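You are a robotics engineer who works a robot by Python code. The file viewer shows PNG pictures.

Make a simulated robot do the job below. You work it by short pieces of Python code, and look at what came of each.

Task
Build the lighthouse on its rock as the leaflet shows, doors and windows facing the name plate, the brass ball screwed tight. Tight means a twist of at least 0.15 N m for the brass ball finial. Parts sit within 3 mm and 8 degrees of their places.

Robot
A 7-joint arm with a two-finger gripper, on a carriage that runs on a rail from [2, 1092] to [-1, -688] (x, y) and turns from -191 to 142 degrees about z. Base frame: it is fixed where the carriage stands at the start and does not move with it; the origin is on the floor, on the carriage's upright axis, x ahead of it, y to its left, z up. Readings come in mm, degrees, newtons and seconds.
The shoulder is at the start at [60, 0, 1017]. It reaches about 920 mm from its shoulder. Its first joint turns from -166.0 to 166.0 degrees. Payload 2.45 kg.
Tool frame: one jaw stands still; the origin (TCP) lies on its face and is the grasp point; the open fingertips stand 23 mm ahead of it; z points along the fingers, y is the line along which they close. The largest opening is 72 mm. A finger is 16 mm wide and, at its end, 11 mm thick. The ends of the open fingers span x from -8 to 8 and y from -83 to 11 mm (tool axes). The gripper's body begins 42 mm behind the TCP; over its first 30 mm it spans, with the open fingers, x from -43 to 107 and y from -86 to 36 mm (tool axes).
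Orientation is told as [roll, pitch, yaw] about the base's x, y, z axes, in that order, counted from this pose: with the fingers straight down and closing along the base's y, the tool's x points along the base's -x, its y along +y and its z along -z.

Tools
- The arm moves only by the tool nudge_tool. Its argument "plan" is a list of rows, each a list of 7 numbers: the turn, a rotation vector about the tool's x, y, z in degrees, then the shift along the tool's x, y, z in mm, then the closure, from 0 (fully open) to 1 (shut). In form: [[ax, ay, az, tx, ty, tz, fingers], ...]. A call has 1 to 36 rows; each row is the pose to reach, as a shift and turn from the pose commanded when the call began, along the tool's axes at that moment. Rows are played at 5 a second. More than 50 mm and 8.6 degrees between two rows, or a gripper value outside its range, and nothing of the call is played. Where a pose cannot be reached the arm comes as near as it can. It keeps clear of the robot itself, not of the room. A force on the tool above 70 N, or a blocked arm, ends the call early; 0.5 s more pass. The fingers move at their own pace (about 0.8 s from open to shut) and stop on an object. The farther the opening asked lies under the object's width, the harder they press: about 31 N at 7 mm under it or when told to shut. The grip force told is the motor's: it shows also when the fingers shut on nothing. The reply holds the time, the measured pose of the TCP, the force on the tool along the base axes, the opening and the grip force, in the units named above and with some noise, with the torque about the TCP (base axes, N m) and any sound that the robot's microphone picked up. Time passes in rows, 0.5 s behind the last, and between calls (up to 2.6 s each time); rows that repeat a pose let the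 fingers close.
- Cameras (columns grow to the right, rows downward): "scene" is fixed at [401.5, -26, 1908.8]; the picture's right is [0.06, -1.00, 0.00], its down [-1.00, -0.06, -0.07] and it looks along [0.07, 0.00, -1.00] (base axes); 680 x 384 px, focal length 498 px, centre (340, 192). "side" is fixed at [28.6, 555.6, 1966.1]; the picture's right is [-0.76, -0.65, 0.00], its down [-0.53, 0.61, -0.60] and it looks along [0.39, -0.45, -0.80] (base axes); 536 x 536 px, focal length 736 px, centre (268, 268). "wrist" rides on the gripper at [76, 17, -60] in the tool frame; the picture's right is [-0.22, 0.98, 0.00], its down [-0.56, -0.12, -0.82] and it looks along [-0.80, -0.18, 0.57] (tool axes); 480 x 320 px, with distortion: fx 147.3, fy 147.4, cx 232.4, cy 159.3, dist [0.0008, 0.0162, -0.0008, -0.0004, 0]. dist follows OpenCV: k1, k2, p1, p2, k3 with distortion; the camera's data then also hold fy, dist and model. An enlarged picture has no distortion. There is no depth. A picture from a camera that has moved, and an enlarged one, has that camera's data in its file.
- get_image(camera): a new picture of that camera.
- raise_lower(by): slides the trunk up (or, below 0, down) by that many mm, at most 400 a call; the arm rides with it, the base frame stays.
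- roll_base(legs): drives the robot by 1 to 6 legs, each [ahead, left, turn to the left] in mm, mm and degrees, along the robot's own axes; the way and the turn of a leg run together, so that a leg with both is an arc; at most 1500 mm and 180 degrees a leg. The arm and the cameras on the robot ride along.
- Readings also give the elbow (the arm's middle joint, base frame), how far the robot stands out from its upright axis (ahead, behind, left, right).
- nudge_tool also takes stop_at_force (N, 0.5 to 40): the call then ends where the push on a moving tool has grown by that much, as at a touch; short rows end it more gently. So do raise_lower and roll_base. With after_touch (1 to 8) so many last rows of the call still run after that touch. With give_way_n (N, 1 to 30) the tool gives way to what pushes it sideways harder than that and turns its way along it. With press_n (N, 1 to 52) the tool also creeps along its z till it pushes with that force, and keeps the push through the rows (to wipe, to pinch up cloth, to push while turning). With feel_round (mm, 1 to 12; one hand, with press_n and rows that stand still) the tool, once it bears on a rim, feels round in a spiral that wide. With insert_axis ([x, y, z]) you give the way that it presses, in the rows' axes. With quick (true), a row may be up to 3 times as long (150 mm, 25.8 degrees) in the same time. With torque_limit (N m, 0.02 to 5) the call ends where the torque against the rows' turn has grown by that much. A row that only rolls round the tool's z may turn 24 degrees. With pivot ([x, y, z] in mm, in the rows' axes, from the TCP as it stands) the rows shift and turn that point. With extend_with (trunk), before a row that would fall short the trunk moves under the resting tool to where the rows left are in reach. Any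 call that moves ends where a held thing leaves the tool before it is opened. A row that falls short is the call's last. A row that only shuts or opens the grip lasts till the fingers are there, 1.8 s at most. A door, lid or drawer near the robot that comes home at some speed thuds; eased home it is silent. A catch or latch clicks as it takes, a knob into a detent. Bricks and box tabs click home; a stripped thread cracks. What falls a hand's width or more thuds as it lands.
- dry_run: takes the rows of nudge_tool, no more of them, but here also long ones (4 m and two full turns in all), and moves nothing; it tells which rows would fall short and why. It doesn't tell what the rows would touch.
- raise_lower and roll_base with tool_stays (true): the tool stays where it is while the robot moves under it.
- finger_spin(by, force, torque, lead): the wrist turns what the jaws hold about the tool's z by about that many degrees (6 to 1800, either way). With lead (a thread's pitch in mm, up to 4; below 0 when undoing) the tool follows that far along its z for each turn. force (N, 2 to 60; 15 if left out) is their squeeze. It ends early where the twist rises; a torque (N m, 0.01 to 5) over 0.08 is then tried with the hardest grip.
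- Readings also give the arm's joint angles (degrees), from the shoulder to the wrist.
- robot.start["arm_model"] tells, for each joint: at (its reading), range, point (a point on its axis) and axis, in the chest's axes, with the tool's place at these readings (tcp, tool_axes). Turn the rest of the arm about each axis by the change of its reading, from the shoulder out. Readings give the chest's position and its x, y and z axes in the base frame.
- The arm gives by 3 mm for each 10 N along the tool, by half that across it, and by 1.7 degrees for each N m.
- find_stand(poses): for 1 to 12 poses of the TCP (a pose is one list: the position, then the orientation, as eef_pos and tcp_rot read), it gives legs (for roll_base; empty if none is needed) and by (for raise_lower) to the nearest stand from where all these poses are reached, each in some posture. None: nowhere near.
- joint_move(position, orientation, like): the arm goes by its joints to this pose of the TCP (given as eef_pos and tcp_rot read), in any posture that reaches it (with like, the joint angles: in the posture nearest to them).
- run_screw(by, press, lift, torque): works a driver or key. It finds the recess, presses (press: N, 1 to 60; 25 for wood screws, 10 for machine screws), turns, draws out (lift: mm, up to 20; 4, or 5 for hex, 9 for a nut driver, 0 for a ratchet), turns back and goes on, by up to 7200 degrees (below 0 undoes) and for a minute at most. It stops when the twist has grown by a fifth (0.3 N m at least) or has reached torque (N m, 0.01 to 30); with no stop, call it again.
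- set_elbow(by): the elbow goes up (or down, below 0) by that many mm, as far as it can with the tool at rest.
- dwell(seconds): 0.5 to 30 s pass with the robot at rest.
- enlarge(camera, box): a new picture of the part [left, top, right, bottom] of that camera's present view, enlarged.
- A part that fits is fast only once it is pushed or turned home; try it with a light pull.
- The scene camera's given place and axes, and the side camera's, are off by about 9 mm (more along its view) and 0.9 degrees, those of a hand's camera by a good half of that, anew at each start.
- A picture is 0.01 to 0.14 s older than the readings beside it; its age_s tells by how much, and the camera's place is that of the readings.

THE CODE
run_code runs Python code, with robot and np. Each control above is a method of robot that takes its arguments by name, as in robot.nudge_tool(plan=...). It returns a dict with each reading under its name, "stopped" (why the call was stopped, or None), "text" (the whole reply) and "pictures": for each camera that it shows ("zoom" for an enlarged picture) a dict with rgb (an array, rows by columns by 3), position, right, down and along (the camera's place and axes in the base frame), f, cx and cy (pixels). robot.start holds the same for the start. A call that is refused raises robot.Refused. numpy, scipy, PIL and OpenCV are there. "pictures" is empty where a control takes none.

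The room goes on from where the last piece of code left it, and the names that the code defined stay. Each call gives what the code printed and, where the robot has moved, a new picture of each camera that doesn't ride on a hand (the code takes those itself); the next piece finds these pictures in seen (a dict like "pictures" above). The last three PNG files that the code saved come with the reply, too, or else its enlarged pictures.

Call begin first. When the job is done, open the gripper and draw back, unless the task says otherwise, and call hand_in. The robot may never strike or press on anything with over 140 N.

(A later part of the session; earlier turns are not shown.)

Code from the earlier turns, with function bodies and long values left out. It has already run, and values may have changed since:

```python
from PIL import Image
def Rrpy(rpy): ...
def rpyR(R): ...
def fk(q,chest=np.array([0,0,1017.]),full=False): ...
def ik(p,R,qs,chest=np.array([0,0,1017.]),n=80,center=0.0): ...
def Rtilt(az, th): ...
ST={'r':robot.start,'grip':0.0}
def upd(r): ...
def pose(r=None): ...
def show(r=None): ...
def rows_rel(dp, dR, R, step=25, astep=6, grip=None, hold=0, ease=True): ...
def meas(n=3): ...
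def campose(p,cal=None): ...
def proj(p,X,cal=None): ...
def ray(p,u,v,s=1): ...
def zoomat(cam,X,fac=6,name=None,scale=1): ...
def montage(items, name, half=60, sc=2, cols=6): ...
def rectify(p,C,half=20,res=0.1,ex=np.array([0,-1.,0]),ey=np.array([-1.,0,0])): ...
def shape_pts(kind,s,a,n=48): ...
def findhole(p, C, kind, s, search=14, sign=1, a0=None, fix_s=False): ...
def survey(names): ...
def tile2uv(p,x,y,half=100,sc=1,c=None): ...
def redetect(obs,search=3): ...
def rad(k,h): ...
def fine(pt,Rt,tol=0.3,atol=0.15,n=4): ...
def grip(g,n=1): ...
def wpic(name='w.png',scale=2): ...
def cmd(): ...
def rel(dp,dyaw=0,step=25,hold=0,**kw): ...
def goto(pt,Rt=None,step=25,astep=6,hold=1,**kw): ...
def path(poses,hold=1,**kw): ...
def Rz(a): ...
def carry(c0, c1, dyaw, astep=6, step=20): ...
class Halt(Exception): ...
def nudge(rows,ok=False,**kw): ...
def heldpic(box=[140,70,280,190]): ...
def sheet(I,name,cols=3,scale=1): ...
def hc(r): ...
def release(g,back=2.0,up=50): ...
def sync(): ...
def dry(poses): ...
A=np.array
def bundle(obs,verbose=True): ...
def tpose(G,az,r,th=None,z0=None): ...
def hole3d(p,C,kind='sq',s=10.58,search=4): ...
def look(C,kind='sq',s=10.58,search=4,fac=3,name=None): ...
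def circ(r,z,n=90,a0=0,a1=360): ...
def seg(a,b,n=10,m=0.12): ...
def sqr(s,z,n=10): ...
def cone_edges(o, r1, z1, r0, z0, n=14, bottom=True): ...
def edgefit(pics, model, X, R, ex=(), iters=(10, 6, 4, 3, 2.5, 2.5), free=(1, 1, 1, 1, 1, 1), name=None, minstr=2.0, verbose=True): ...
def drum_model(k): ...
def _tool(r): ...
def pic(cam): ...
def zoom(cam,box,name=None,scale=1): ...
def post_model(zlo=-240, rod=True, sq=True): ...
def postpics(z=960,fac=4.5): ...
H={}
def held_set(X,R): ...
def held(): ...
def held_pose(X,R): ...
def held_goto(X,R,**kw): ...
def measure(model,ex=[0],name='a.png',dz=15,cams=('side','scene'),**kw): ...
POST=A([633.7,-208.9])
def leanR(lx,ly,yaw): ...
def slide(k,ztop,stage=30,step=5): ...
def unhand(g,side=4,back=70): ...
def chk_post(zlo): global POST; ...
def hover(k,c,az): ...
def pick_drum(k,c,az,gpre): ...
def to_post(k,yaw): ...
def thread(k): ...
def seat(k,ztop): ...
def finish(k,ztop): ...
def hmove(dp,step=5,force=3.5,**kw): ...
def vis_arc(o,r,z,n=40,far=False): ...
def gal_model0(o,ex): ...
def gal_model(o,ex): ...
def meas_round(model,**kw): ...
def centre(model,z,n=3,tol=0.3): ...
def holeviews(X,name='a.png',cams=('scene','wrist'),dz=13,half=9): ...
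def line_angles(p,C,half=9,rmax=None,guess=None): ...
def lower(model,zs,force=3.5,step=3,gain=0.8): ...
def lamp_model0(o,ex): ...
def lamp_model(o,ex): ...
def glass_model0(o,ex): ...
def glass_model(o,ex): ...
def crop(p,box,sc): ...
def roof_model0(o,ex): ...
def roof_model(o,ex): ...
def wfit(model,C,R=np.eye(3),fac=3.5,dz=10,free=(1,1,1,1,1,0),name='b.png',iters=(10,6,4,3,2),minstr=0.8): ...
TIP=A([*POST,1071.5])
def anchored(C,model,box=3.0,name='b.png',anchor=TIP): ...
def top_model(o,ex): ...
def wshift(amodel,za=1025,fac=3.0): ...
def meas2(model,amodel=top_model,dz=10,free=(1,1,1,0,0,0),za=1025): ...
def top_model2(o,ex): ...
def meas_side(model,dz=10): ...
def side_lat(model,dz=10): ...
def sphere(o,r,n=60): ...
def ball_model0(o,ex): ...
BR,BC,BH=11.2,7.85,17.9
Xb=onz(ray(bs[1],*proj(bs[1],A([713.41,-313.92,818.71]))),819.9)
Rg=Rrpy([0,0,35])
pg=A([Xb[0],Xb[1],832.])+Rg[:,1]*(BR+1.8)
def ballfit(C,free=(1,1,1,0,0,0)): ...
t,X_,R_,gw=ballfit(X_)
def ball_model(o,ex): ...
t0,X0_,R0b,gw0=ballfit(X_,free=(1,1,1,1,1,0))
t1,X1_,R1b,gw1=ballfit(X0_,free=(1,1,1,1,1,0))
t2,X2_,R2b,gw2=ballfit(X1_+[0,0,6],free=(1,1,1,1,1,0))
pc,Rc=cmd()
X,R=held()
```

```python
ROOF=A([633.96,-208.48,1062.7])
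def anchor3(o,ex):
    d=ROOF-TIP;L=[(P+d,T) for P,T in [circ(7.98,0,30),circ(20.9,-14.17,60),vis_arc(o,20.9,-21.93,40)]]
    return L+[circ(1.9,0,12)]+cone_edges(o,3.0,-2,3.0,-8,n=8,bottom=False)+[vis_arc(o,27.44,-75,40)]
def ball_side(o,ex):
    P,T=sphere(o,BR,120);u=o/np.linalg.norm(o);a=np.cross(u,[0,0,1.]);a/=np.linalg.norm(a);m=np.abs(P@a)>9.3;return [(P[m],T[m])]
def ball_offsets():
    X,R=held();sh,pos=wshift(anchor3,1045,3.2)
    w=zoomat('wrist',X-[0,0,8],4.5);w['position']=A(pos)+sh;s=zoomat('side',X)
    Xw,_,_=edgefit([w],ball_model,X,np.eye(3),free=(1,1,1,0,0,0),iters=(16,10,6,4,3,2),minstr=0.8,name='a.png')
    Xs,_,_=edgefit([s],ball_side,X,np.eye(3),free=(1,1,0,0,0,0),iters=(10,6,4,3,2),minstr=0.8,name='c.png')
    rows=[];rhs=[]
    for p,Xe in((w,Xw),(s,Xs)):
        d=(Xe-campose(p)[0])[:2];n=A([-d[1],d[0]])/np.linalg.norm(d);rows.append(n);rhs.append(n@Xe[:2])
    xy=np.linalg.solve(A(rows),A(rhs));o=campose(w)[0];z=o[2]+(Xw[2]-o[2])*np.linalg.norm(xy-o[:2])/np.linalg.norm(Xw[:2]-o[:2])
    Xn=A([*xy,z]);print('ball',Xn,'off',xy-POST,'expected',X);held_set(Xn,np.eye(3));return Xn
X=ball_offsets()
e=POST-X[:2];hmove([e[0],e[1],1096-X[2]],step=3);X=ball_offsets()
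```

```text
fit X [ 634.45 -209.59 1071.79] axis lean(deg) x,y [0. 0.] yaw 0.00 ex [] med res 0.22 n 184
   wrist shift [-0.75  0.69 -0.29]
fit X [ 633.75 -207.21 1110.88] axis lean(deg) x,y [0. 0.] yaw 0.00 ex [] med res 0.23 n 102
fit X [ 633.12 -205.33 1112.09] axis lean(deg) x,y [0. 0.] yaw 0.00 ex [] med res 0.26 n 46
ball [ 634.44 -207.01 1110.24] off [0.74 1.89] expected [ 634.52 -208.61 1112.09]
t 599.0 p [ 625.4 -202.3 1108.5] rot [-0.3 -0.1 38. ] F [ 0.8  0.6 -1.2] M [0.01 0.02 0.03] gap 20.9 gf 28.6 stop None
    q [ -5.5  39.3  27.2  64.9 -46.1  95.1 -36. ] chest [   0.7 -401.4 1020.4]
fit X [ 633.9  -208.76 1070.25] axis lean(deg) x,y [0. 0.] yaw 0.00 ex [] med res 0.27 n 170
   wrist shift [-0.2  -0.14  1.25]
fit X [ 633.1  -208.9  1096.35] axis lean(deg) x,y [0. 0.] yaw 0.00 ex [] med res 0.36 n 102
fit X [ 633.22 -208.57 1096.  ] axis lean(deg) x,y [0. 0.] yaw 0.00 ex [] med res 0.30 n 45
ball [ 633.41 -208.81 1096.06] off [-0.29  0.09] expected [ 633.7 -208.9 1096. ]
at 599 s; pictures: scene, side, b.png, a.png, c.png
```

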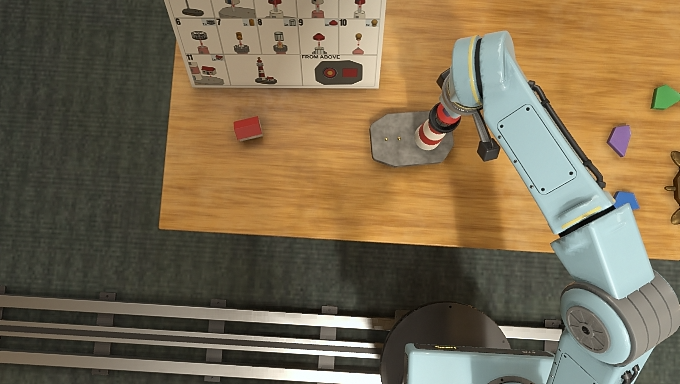

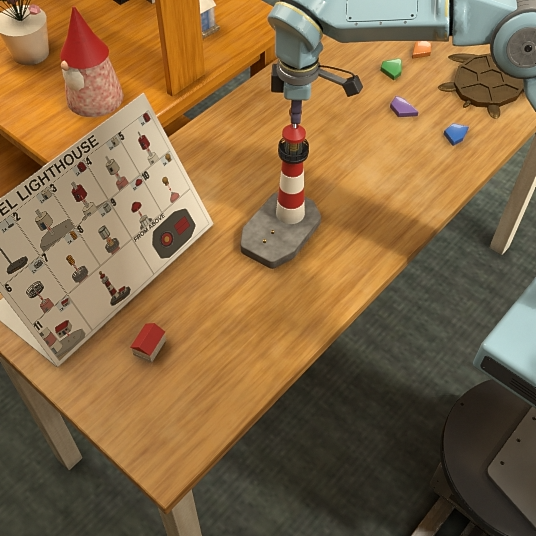

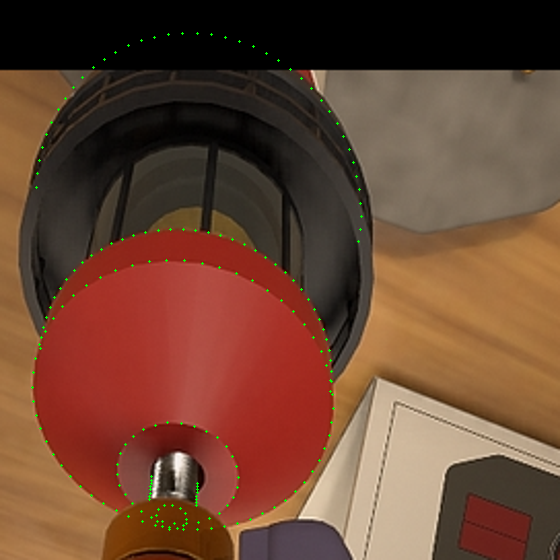

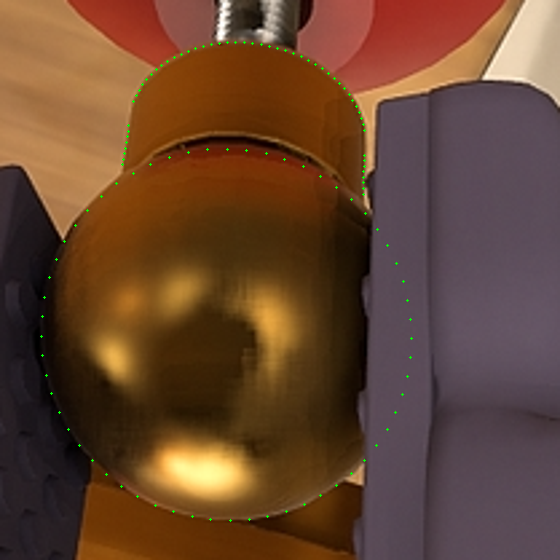

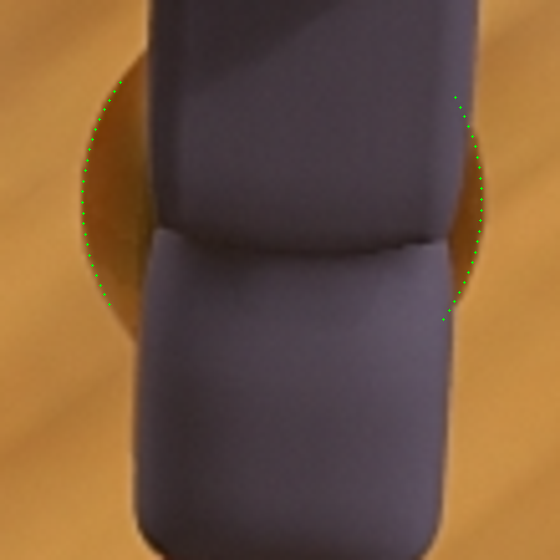

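```python
r=hmove([0.2,0,-12],step=1,force=3)
def anchor3(o,ex):
    d=ROOF-TIP;L=[(P+d,T) for P,T in [vis_arc(o,7.98,0,16),vis_arc(o,20.9,-14.17,50),vis_arc(o,20.9,-21.93,40)]]
    return L+[vis_arc(o,27.44,-75,40),vis_arc(o,27.88,-54.9,40)]
def wshift(amodel,za=1025,fac=3.0):
    pic('wrist');w=zoomat('wrist',[*POST,za-12],fac)
    Xa,_,_=edgefit([w],amodel,TIP,np.eye(3),iters=(8,6,4,3,2,2),free=(1,1,1,0,0,0),name='b.png',minstr=1.0)
    print('   wrist shift',TIP-Xa);return TIP-Xa,w['position']
X=ball_offsets();print('collar bottom',X[2]-BH)
```

```text
STOPPED: stopped in row 16: the force on the tool changed by as much as was asked; the commanded pose now lies on the row's line, as far along as the tool got
t 602.6 p [ 625.8 -202.3 1097.3] rot [-0.3 -0.1 38. ] F [ 0.5  0.8 -1.2] M [ 0.04  0.03 -0.04] gap 20.9 gf 28.3 stop stopped in row 16: the force on the tool changed by as much as was asked; the commanded pose now lies on the row's line, as far along as the tool got
    q [ -5.2  39.6  27.3  66.4 -45.4  92.8 -34.8] chest [   0.7 -401.4 1020.4]
fit X [ 634.74 -209.56 1073.16] axis lean(deg) x,y [0. 0.] yaw 0.00 ex [] med res 0.43 n 176
   wrist shift [-1.04  0.66 -1.66]
fit X [ 633.28 -209.23 1083.8 ] axis lean(deg) x,y [0. 0.] yaw 0.00 ex [] med res 0.30 n 103
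fit X [ 633.5  -208.64 1084.26] axis lean(deg) x,y [0. 0.] yaw 0.00 ex [] med res 0.27 n 45
ball [ 633.83 -209.06 1083.28] off [ 0.13 -0.16] expected [ 631.65 -209.03 1084.26]
collar bottom 1065.377835712258
at 603 s; pictures: scene, side, b.png, a.png, c.png
```

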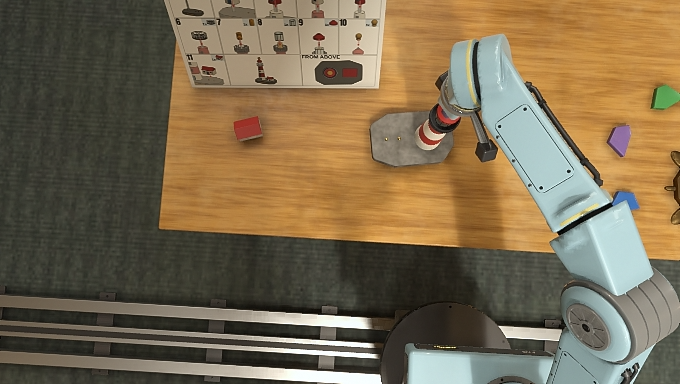

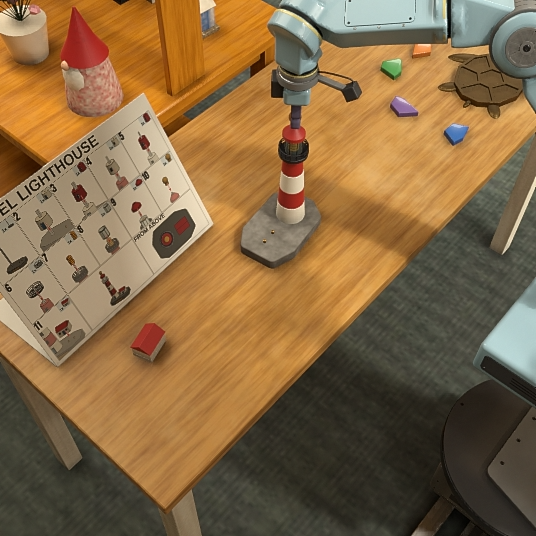

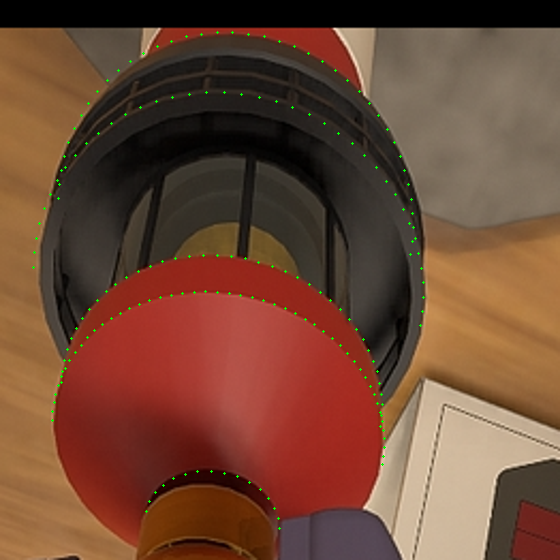

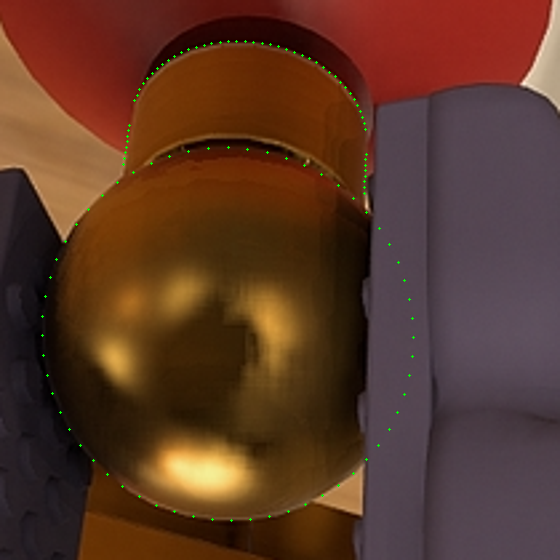

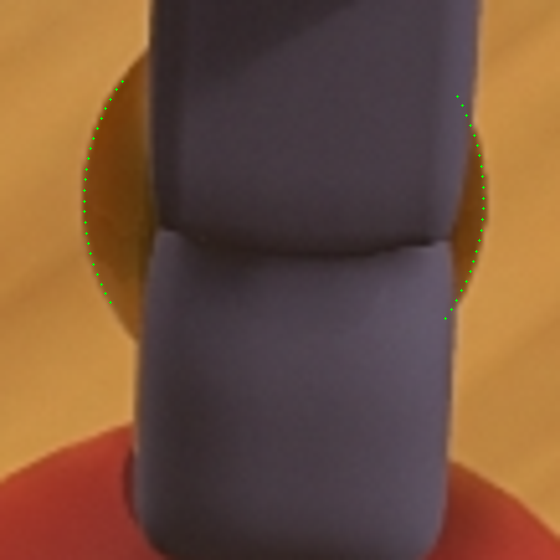

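```python
r=hmove([0,0,-4],step=0.6,force=4)
X=ball_offsets();print('collar bottom',X[2]-BH)
def gappic(name):
    pic('wrist');return zoomat('wrist',[*POST,1070],6,name,2)
gappic('d.png');
```

```text
STOPPED: stopped in row 5: the force on the tool changed by as much as was asked; the commanded pose now lies on the row's line, as far along as the tool got
t 604.1 p [ 625.8 -202.3 1097.3] rot [-0.3 -0.1 38. ] F [-0.5  0.4 -0.2] M [0.06 0.03 0.  ] gap 20.9 gf 28.6 stop stopped in row 5: the force on the tool changed by as much as was asked; the commanded pose now lies on the row's line, as far along as the tool got
    q [ -5.3  39.6  27.3  66.4 -45.4  92.7 -34.8] chest [   0.6 -401.4 1020.4]
fit X [ 634.73 -209.58 1073.1 ] axis lean(deg) x,y [0. 0.] yaw 0.00 ex [] med res 0.45 n 178
   wrist shift [-1.03  0.68 -1.6 ]
fit X [ 633.24 -209.22 1083.89] axis lean(deg) x,y [0. 0.] yaw 0.00 ex [] med res 0.26 n 106
fit X [ 634.17 -209.49 1083.28] axis lean(deg) x,y [0. 0.] yaw 0.00 ex [] med res 0.29 n 45
ball [ 633.82 -209.05 1083.34] off [ 0.12 -0.15] expected [ 633.83 -209.06 1083.28]
collar bottom 1065.4406027513423
at 604 s; pictures: scene, side, a.png, c.png, d.png
```

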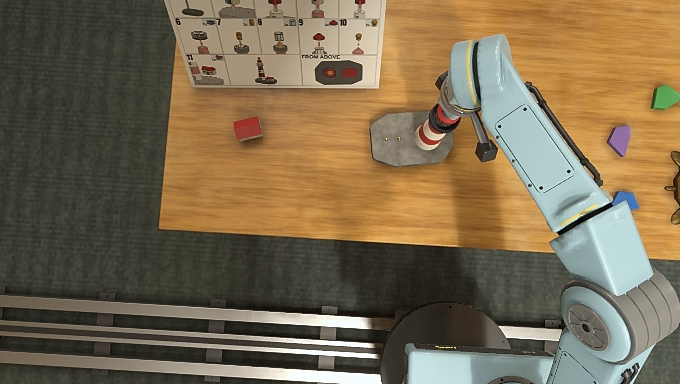

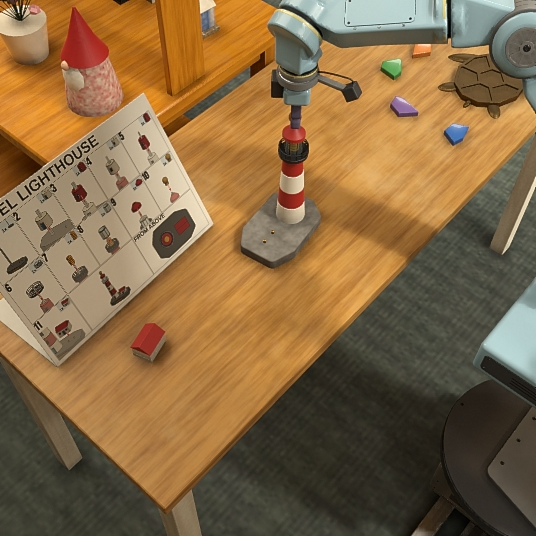

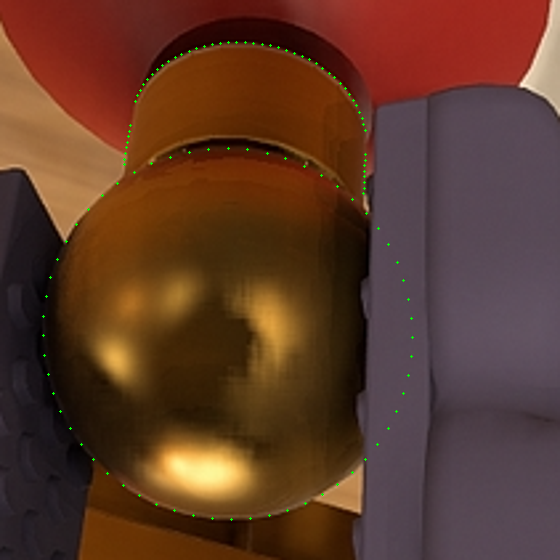

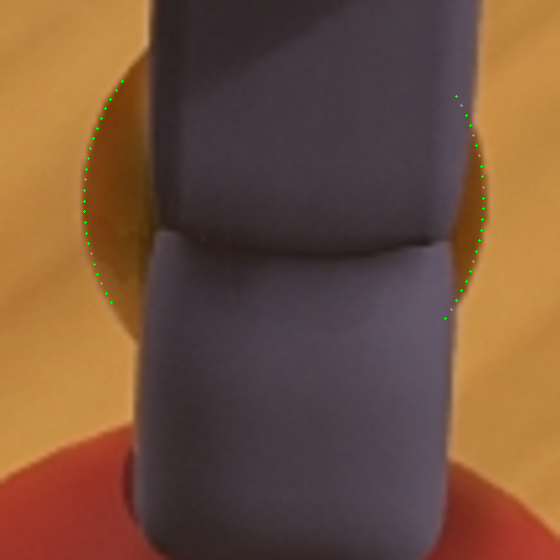

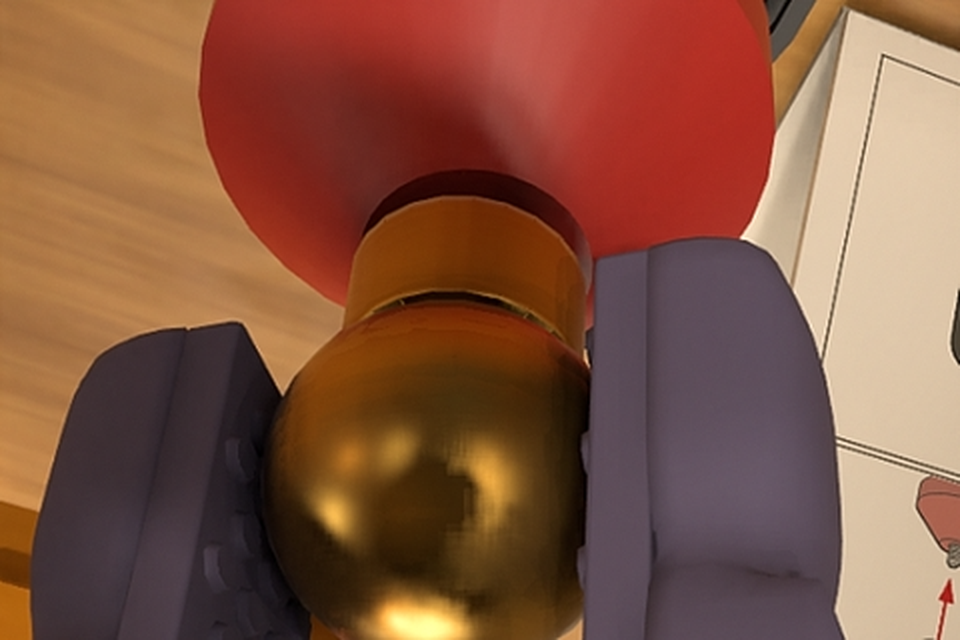

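```python
rows=[[0,0,0,0,0,0.8,1.0]]+[[0,0,float(a),0,0,0.8+a/360,1.0] for a in np.arange(6,181,6)]
rows.append(rows[-1])
r=upd(robot.nudge_tool(plan=rows,pivot=[-1.0,-10.45,12.0],torque_limit=0.2));sync();print(r['text'])
gappic('d.png');zoomat('side',[634,-209,1070],5,'c.png',1.5);wpic('b.png');
```

```text
time: 610.7
eef_pos: [640.9, -217.1, 1096.9]
tcp_rot: [0.2, 0.1, -142.1]
ft_force: [3.2, 0.6, 1.7]
moment: [-0.03, 0.01, 0.02]
finger_gap: 20.9
grasp_force: 28.6
joint angles: [-23.4, 39.5, -11.6, 63.5, -20.2, 92.6, 127.4]
elbow: [326.6, -293.0, 1310.4]
joints allow a turn about the tool's z of: [120.0, -320.0]
trunk travel left (down, up): [-503.0, 87.0]
robot x, y, heading: [-2.4, -404.5, 0.2]
stands out: [744.0, 228.0, 1705.0, 496.0]
chest position: [-0.4, -402.2, 1021.7]
chest axes: [[1.0, 0.0022, -0.0001], [-0.0022, 1.0, 0.0], [0.0001, 0.0, 1.0]]
at 611 s; pictures: scene, side, d.png, c.png, b.png
```

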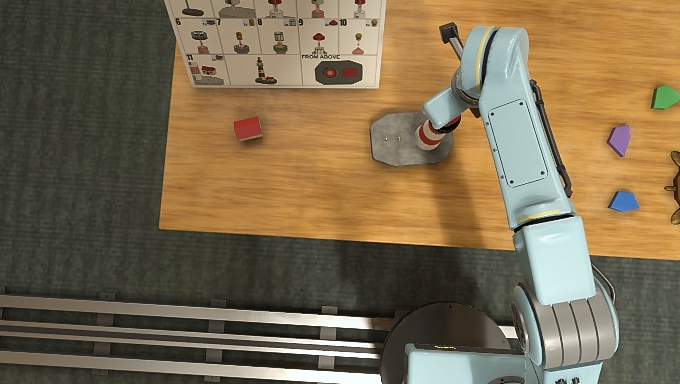

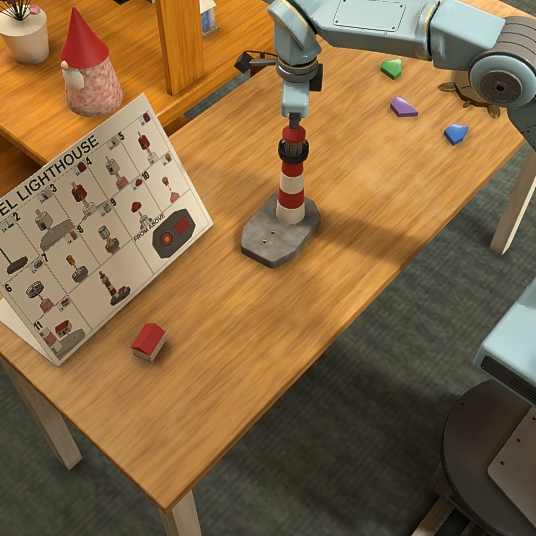

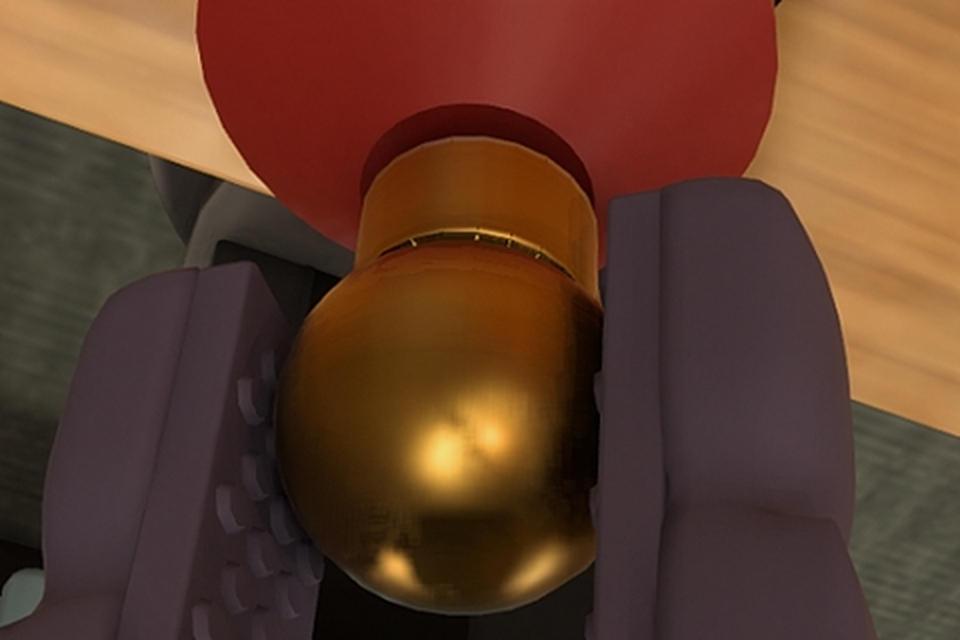

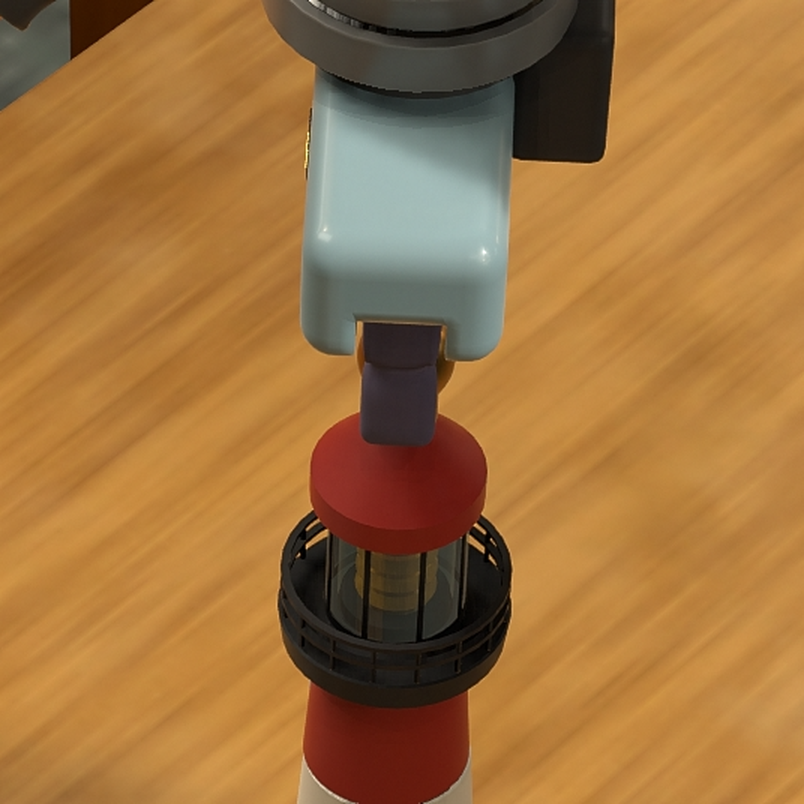

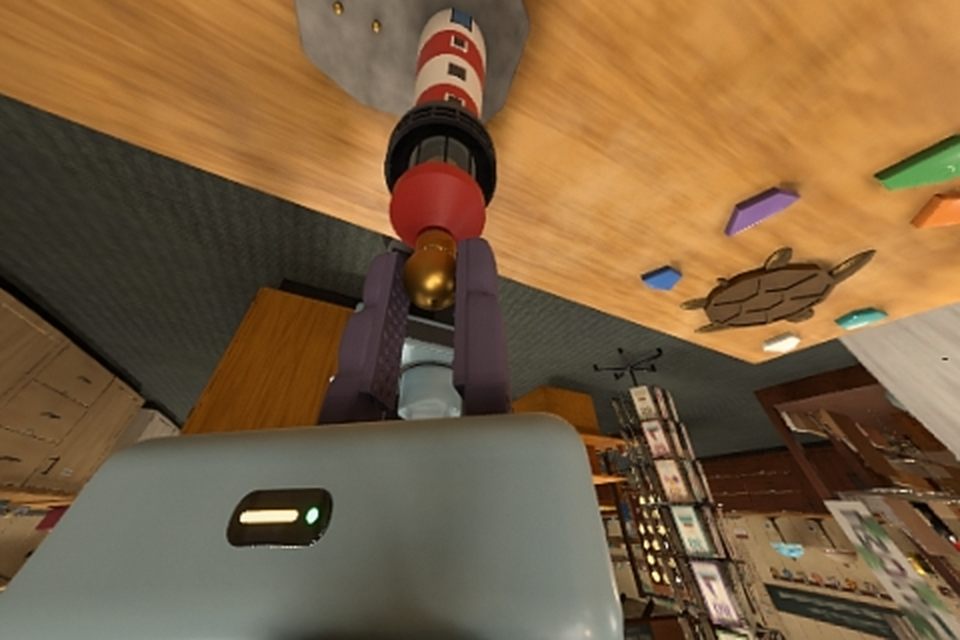

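```python
grip(0.57,2);p,R=cmd();rel(R@A([-1.0,4.3,-0.5]),hold=1,k=0);show()
p,R=cmd();c0=p+R@A([0,-15,0])
carry(c0,c0,180,astep=8);show()
p,R=cmd();held_set(A([*POST,1083.]),np.eye(3))
X=ball_offsets();print('collar bottom',X[2]-BH)
gappic('d.png');s=zoomat('side',[*POST,1083],6,'c.png',1.7)
```

```text
t 612.1 p [ 643.8 -220.9 1095.3] rot [   0.1    0.  -142.2] F [-0.5 -0.1  0.6] M [ 0.01  0.01 -0.01] gap 30.8 gf 0.1 stop None
    q [-23.1  39.5 -11.7  63.6 -20.1  92.4 127.1] chest [  -0.5 -402.2 1021.6]
t 617.5 p [ 624.1 -195.8 1096.4] rot [-0.2  0.  38. ] F [0.2 0.1 0. ] M [ 0.01 -0.02 -0.03] gap 30.8 gf 0.1 stop None
    q [ -5.9  39.4  26.9  66.7 -44.9  92.8 -34.3] chest [  -1.9 -401.9 1020.1]
fit X [ 633.22 -210.16 1072.51] axis lean(deg) x,y [0. 0.] yaw 0.00 ex [] med res 0.45 n 174
   wrist shift [ 0.48  1.26 -1.01]
fit X [ 633.23 -209.16 1083.44] axis lean(deg) x,y [0. 0.] yaw 0.00 ex [] med res 0.27 n 119
fit X [ 633.93 -209.28 1083.  ] axis lean(deg) x,y [0. 0.] yaw 0.00 ex [] med res 0.37 n 47
ball [ 633.75 -209.05 1082.96] off [ 0.05 -0.15] expected [ 633.7 -208.9 1083. ]
collar bottom 1065.0606757403364
at 618 s; pictures: scene, side, a.png, d.png, c.png
```

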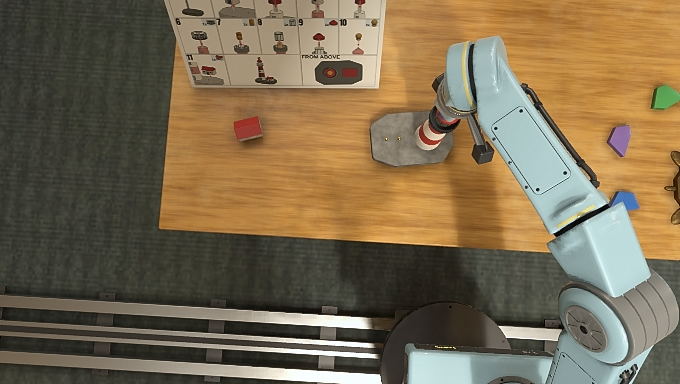

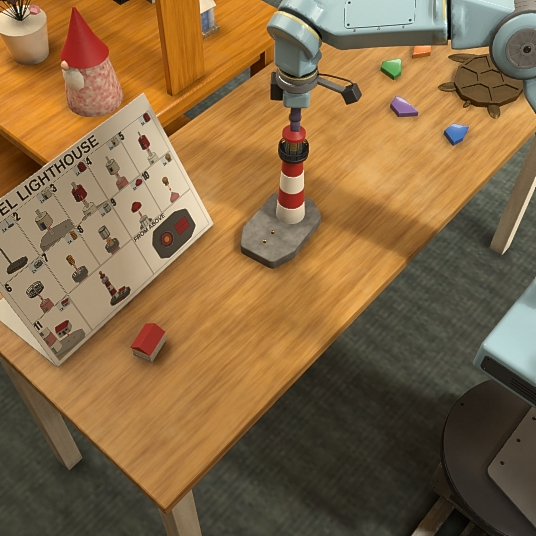

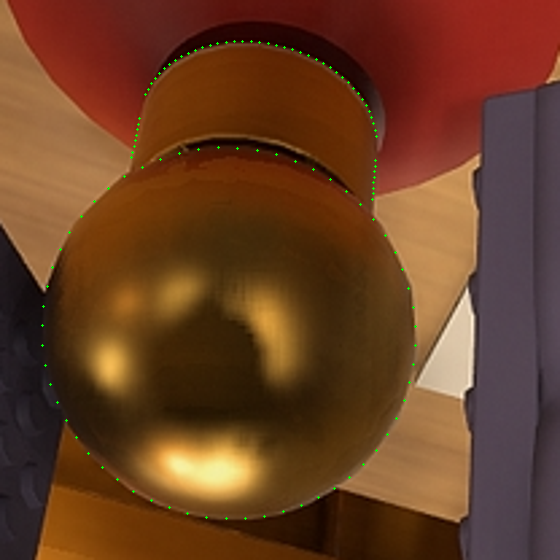

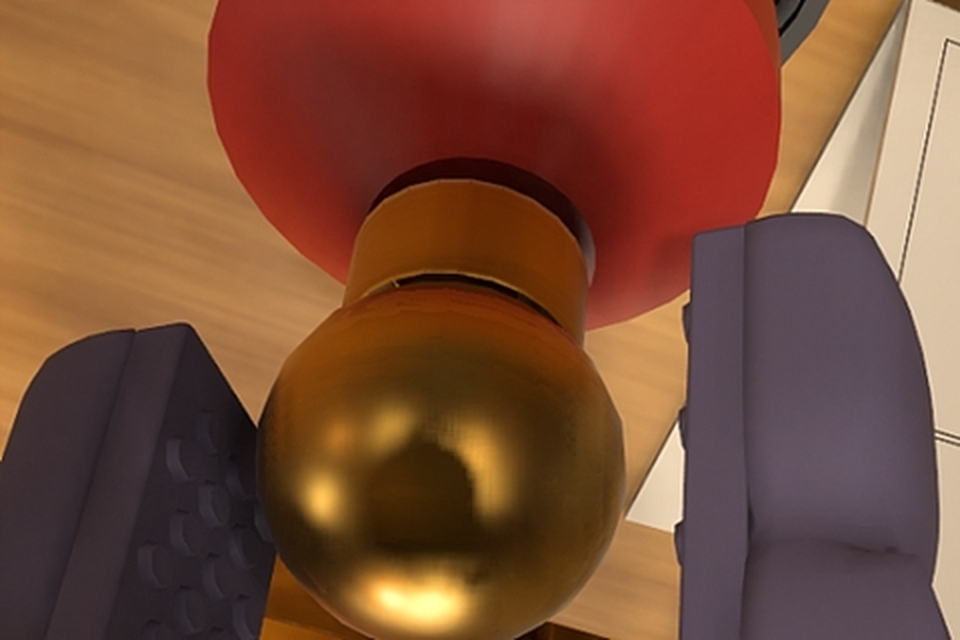

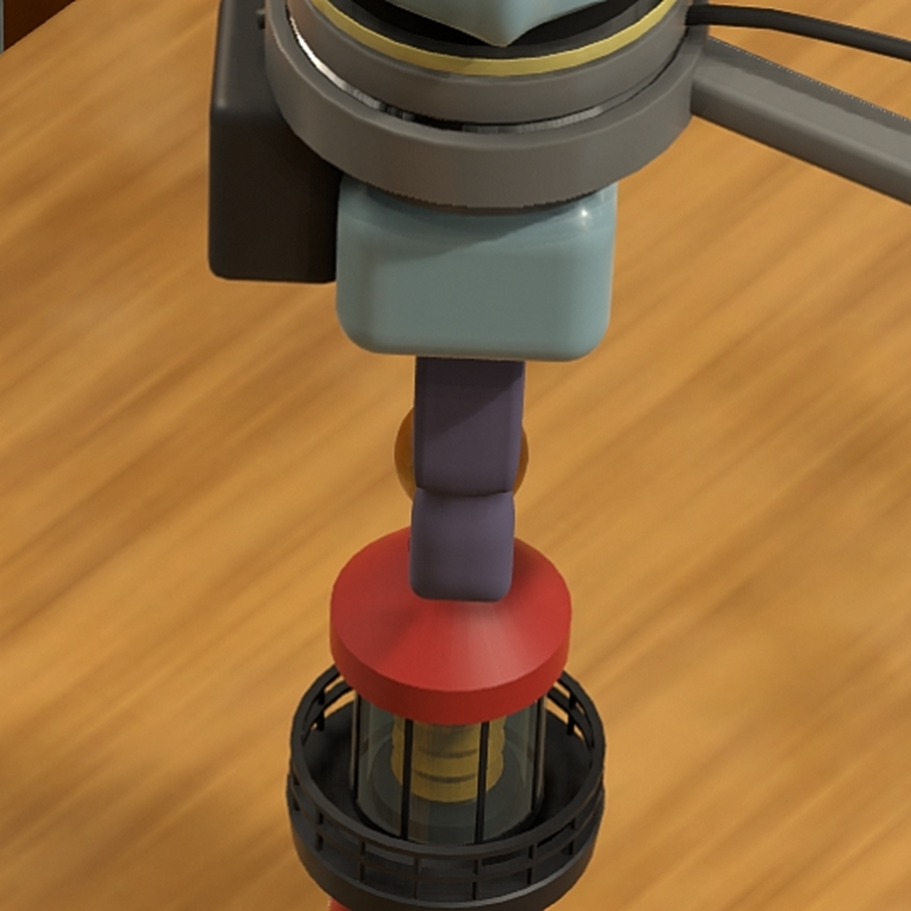

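```python
def ballintool():
    t,X_,R_,gw=ballfit(A([*POST,1082.]));return t
t=ballintool()
Rc=cmd()[1];rel(Rc@A([-0.9,t[1]+11.0,0]),step=1.2,hold=2,k=0);show();t=ballintool()
grip(1.0);r=upd(robot.dwell(seconds=1));show();t=ballintool()
r=upd(robot.finger_spin(by=600,force=15,torque=0.06,lead=1.0));sync();print(r['text'])
ST['grip']=1-r['finger_gap']/72.
gappic('d.png');s=zoomat('side',[*POST,1083],6,'c.png',1.7)
```

```text
fit X [ 632.77 -210.4  1084.4 ] axis lean(deg) x,y [0. 0.] yaw 0.00 ex [] med res 0.23 n 119
   in tool [  1.05 -17.19  12.02] axis in tool (deg) [-0.  -0.2]
t 619.6 p [ 627.7 -199.9 1096.6] rot [ 0.1  0.1 37.7] F [-2.5  1.2 -0.8] M [ 0.02  0.03 -0.01] gap 30.8 gf 0.1 stop None
    q [ -5.7  40.   26.6  65.6 -45.1  93.5 -35.2] chest [  -1.9 -401.7 1020.1]
fit X [ 633.98 -210.84 1084.7 ] axis lean(deg) x,y [0. 0.] yaw 0.00 ex [] med res 0.25 n 109
   in tool [  2.22 -11.42  11.63] axis in tool (deg) [0.1 0.1]
t 621.5 p [ 628.  -200.8 1097.2] rot [ 0.1  0.1 37.7] F [-0.2  0.2  0.5] M [0.05 0.04 0.  ] gap 20.8 gf 30.3 stop None
    q [ -5.7  40.   26.6  65.5 -45.1  93.5 -35.3] chest [  -1.7 -401.8 1020.1]
fit X [ 633.92 -210.78 1084.69] axis lean(deg) x,y [0. 0.] yaw 0.00 ex [] med res 0.28 n 107
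   in tool [  2.23 -10.69  11.64] axis in tool (deg) [0.1 0.1]
time: 631.2
eef_pos: [627.5, -199.9, 1096.9]
tcp_rot: [0.3, 0.0, 23.3]
ft_force: [-1.0, 1.2, 0.2]
mean force: [0.72, 0.79, 0.02]
moment: [0.04, 0.0, 0.01]
finger_gap: 32.6
grasp_force: 0.0
joint angles: [-7.2, 39.5, 23.6, 65.6, -42.5, 92.7, -22.0]
elbow: [340.0, -351.9, 1312.0]
trunk travel left (down, up): [-503.0, 87.0]
robot x, y, heading: [-2.4, -404.5, 0.2]
stands out: [681.0, 228.0, 1705.0, 496.0]
chest position: [-1.8, -401.7, 1020.1]
chest axes: [[1.0, 0.0023, 0.0001], [-0.0023, 1.0, -0.0001], [-0.0001, 0.0001, 1.0]]
fingers rolled: 2.0
strokes: 2
stopped: the twist at the wrist rose to the torque asked for
at 631 s; pictures: scene, side, b.png, d.png, c.png
```

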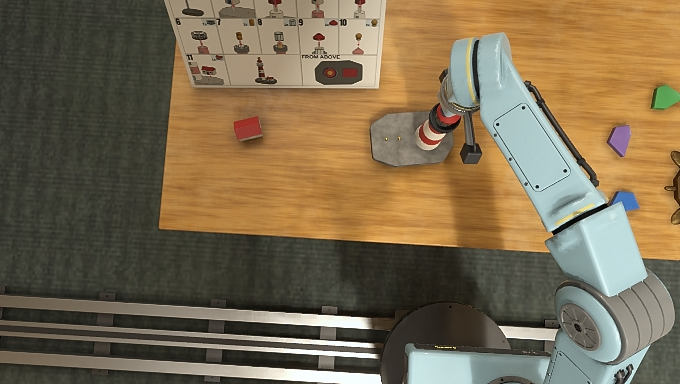

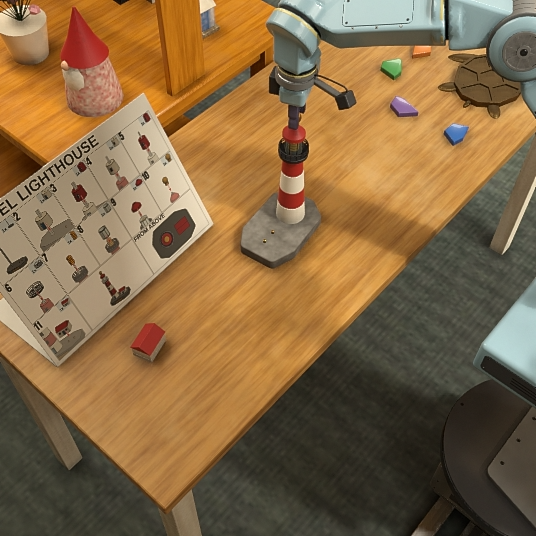

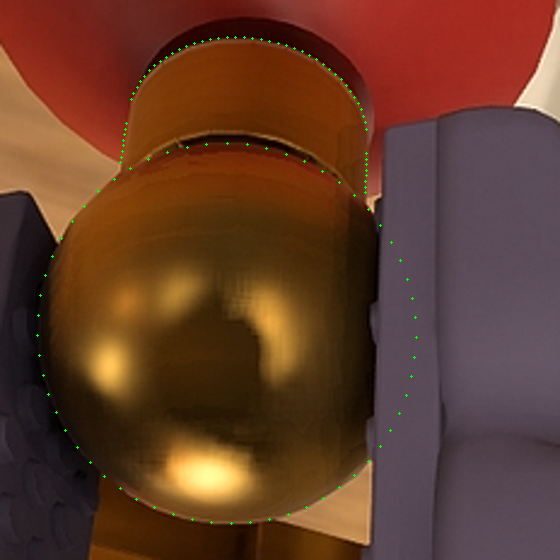

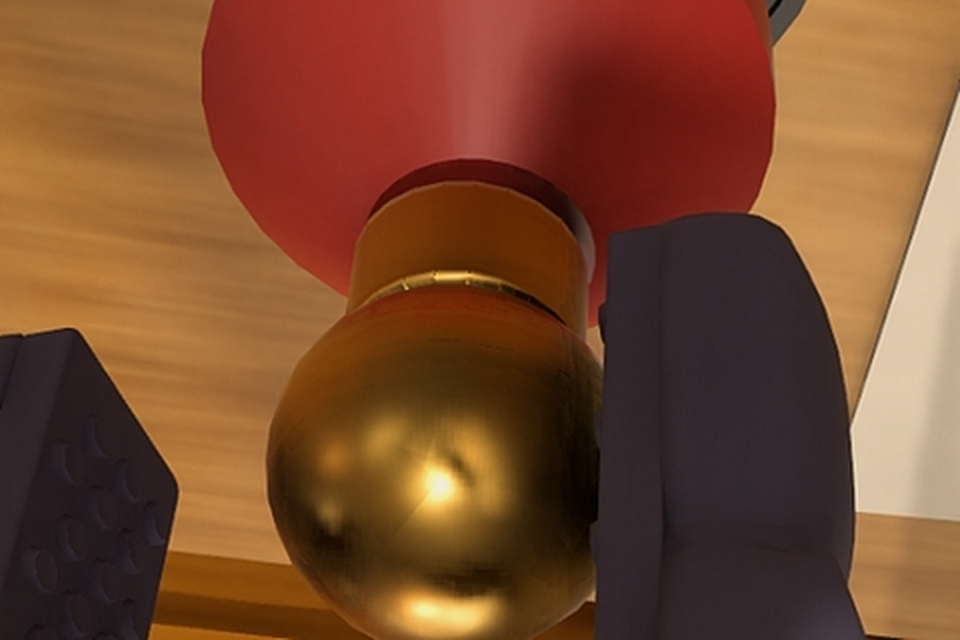

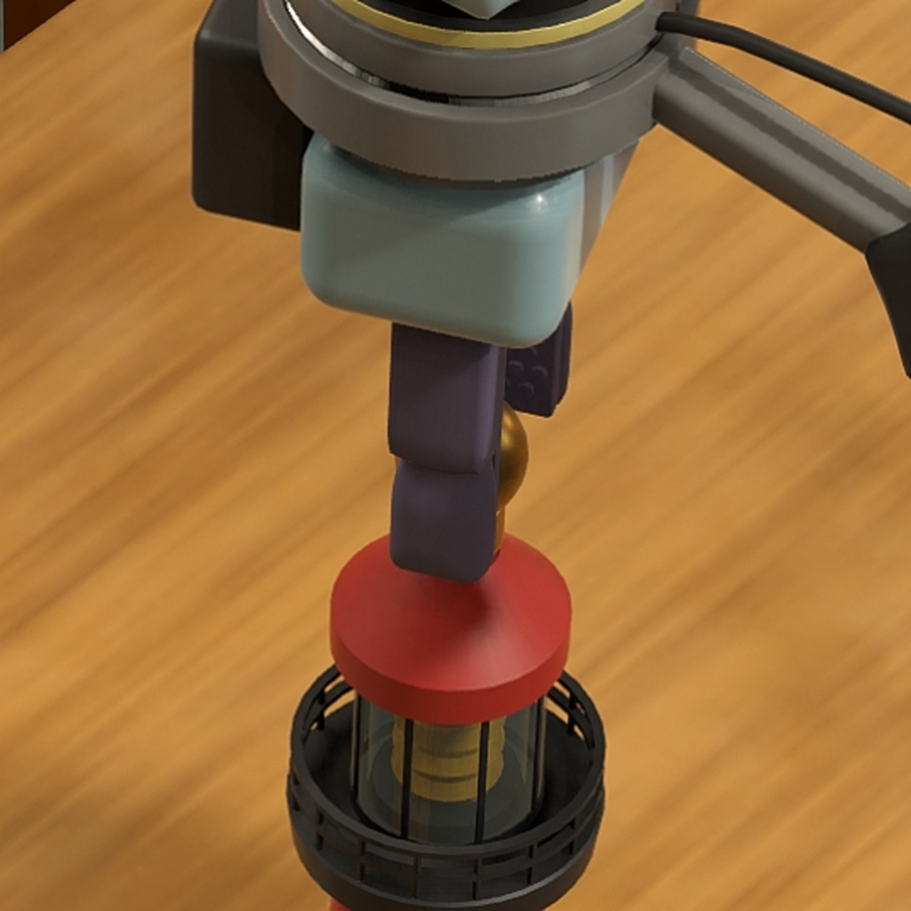

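```python
def twist(n=8):
    F=[];M=[]
    for i in range(n):
        r=upd(robot.dwell(seconds=0.5));F.append(r['ft_force']);M.append(r['moment'])
    F=np.mean(F,0);M=np.mean(M,0);p,R=pose();arm=R@A([0,-10.45,12.])/1000
    Mb=M-np.cross(arm,F);print('   F',F,'M about ball',Mb.round(3).tolist(),'yaw',r['tcp_rot'][2],'gap',r['finger_gap'],'gf',r['grasp_force']);return Mb[2]
twist()
t=ballintool()
grip(1.0);twist()
def turn(deg,step=6,limit=0.2,lead=1.0):
    a=np.linspace(0,deg,int(np.ceil(abs(deg)/step))+1)[1:]
    rows=[[0,0,float(x),0,0,float(x/360*lead),1.0] for x in a];rows.append(rows[-1])
    r=upd(robot.nudge_tool(plan=rows,pivot=[0,-10.45,12.0],torque_limit=limit));sync();ST['grip']=1.0
    print('turn',deg,'stopped:',r['stopped'],'yaw',r['tcp_rot'][2],'q7',r['joint angles'][6],[l for l in r['text'].split('\n') if 'heard' in l]);return r
for i in range(3):
    r=turn(55);twist()
    if r['stopped']:break
gappic('d.png');
```

```text
F [-1.35  1.19 -0.31] M about ball [0.008, 0.001, 0.004] yaw 23.3 gap 32.6 gf 0.1
fit X [ 629.41 -209.65 1087.53] axis lean(deg) x,y [0. 0.] yaw 0.00 ex [] med res 0.61 n 93
   in tool [ 3.61 -9.19  8.36] axis in tool (deg) [-0.1  0.3]
   F [ 0.32 -0.38  0.06] M about ball [0.03, 0.024, 0.003] yaw 23.4 gap 20.6 gf 30.9
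turn 55 stopped: None yaw -31.3 q7 27.2 []
   F [0.71 2.96 0.21] M about ball [-0.02, 0.024, 0.001] yaw -31.3 gap 20.6 gf 30.9
turn 55 stopped: None yaw -86.4 q7 77.2 []
   F [3.6  2.2  0.36] M about ball [0.017, -0.168, 0.008] yaw -86.6 gap 20.6 gf 30.7
turn 55 stopped: None yaw -141.5 q7 126.1 []
   F [ 2.89 -3.02  0.12] M about ball [0.038, 0.019, -0.016] yaw -141.5 gap 20.6 gf 31.2
at 660 s; pictures: scene, side, b.png, d.png
```

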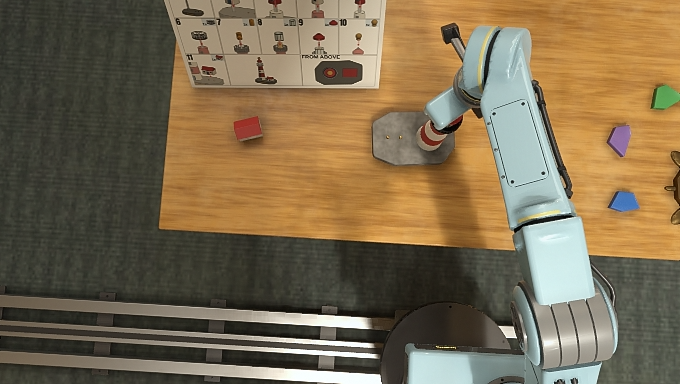

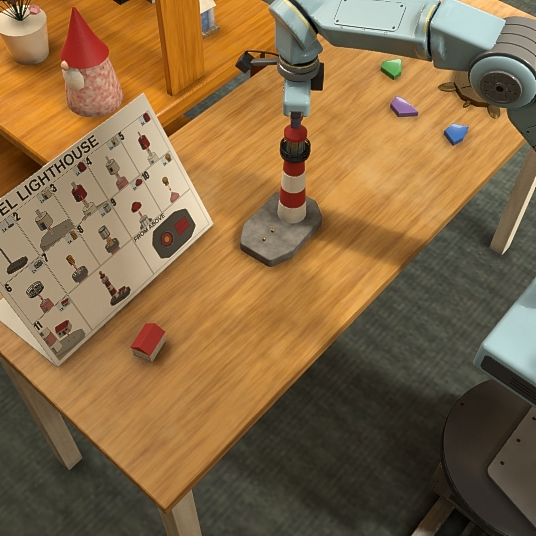

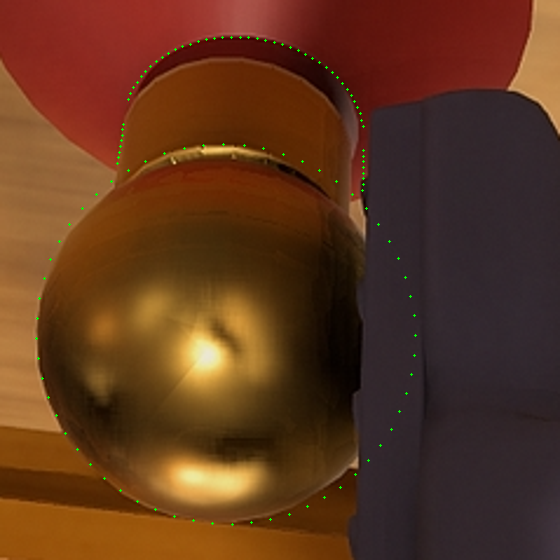

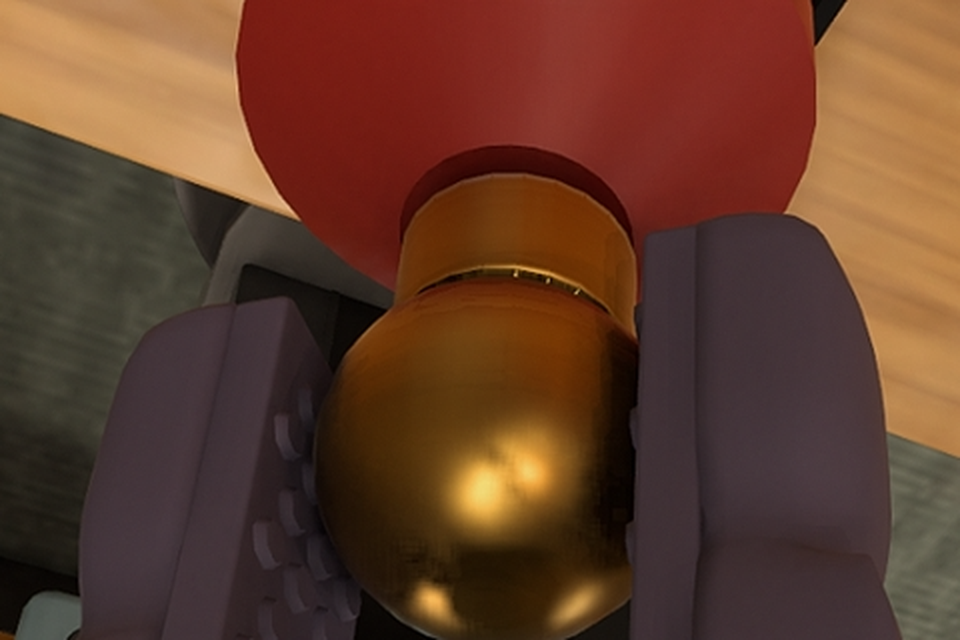

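```python
grip(0.57,2);p,R=cmd();rel(R@A([0,4.3,0]),hold=1,k=0);show();twist(4)
rel([0,0,45],step=10);p,R=cmd()
goto([590,-330,1142],Rrpy([0,0,-50]));goto([560,-400,1142],Rrpy([0,0,38]));show()
def tower(verbose=True,name='a.png'):
    ps=[zoomat(c,[*POST,1055]) for c in('side','scene')]
    def rm(o,ex): return [circ(20.9,-14.17,70),vis_arc(o,20.9,-21.93,40),vis_arc(o,27.44,-66.2,50)]
    Xt,_,_=edgefit(ps,rm,ROOF,np.eye(3),free=(1,1,1,0,0,0),iters=(20,14,8,5,3,2),minstr=0.8,name='b.png')
    def sm(o,ex): return [sphere(o,BR,80)]
    ps=[zoomat(c,[*POST,1075]) for c in('side','scene')]
    Xb_,_,_=edgefit(ps,sm,[Xt[0],Xt[1],1082],np.eye(3),free=(1,1,1,0,0,0),iters=(8,5,3,2),minstr=0.8,name=name)
    return Xt,Xb_
Xt,Xb_=tower()
rk=zoom('scene',[360,100,473,164]);Image.fromarray(rectify(rk,[630,-180,833.5],half=110,res=0.25)).save('c.png')
```

```text
t 661.4 p [ 643.2 -221.1 1097.1] rot [   0.    -0.1 -141.5] F [ 0.9 -0.1 -0.4] M [ 0.   -0.01  0.  ] gap 30.8 gf 0.0 stop None
    q [-23.7  39.7 -13.1  63.4 -19.3  93.1 125.7] chest [  -0.1 -402.3 1020.3]
   F [ 0.1  -0.5  -0.07] M about ball [0.012, 0.007, -0.02] yaw -141.6 gap 30.8 gf 0.0
t 672.8 p [ 559.  -399.8 1140.8] rot [ 0.2 -0.1 37.8] F [-0.5  0.5  0.5] M [0.   0.   0.01] gap 30.8 gf 0.1 stop None
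    q [ 15.3  21.9  21.6  87.1 -33.1  86.4 -55.6] chest [  -0.2 -402.4 1019.8]
fit X [ 632.92 -211.91 1062.73] axis lean(deg) x,y [0. 0.] yaw 0.00 ex [] med res 0.33 n 296
fit X [ 632.82 -212.31 1082.99] axis lean(deg) x,y [0. 0.] yaw 0.00 ex [] med res 0.39 n 162
at 673 s; pictures: scene, side, b.png, a.png, c.png
```

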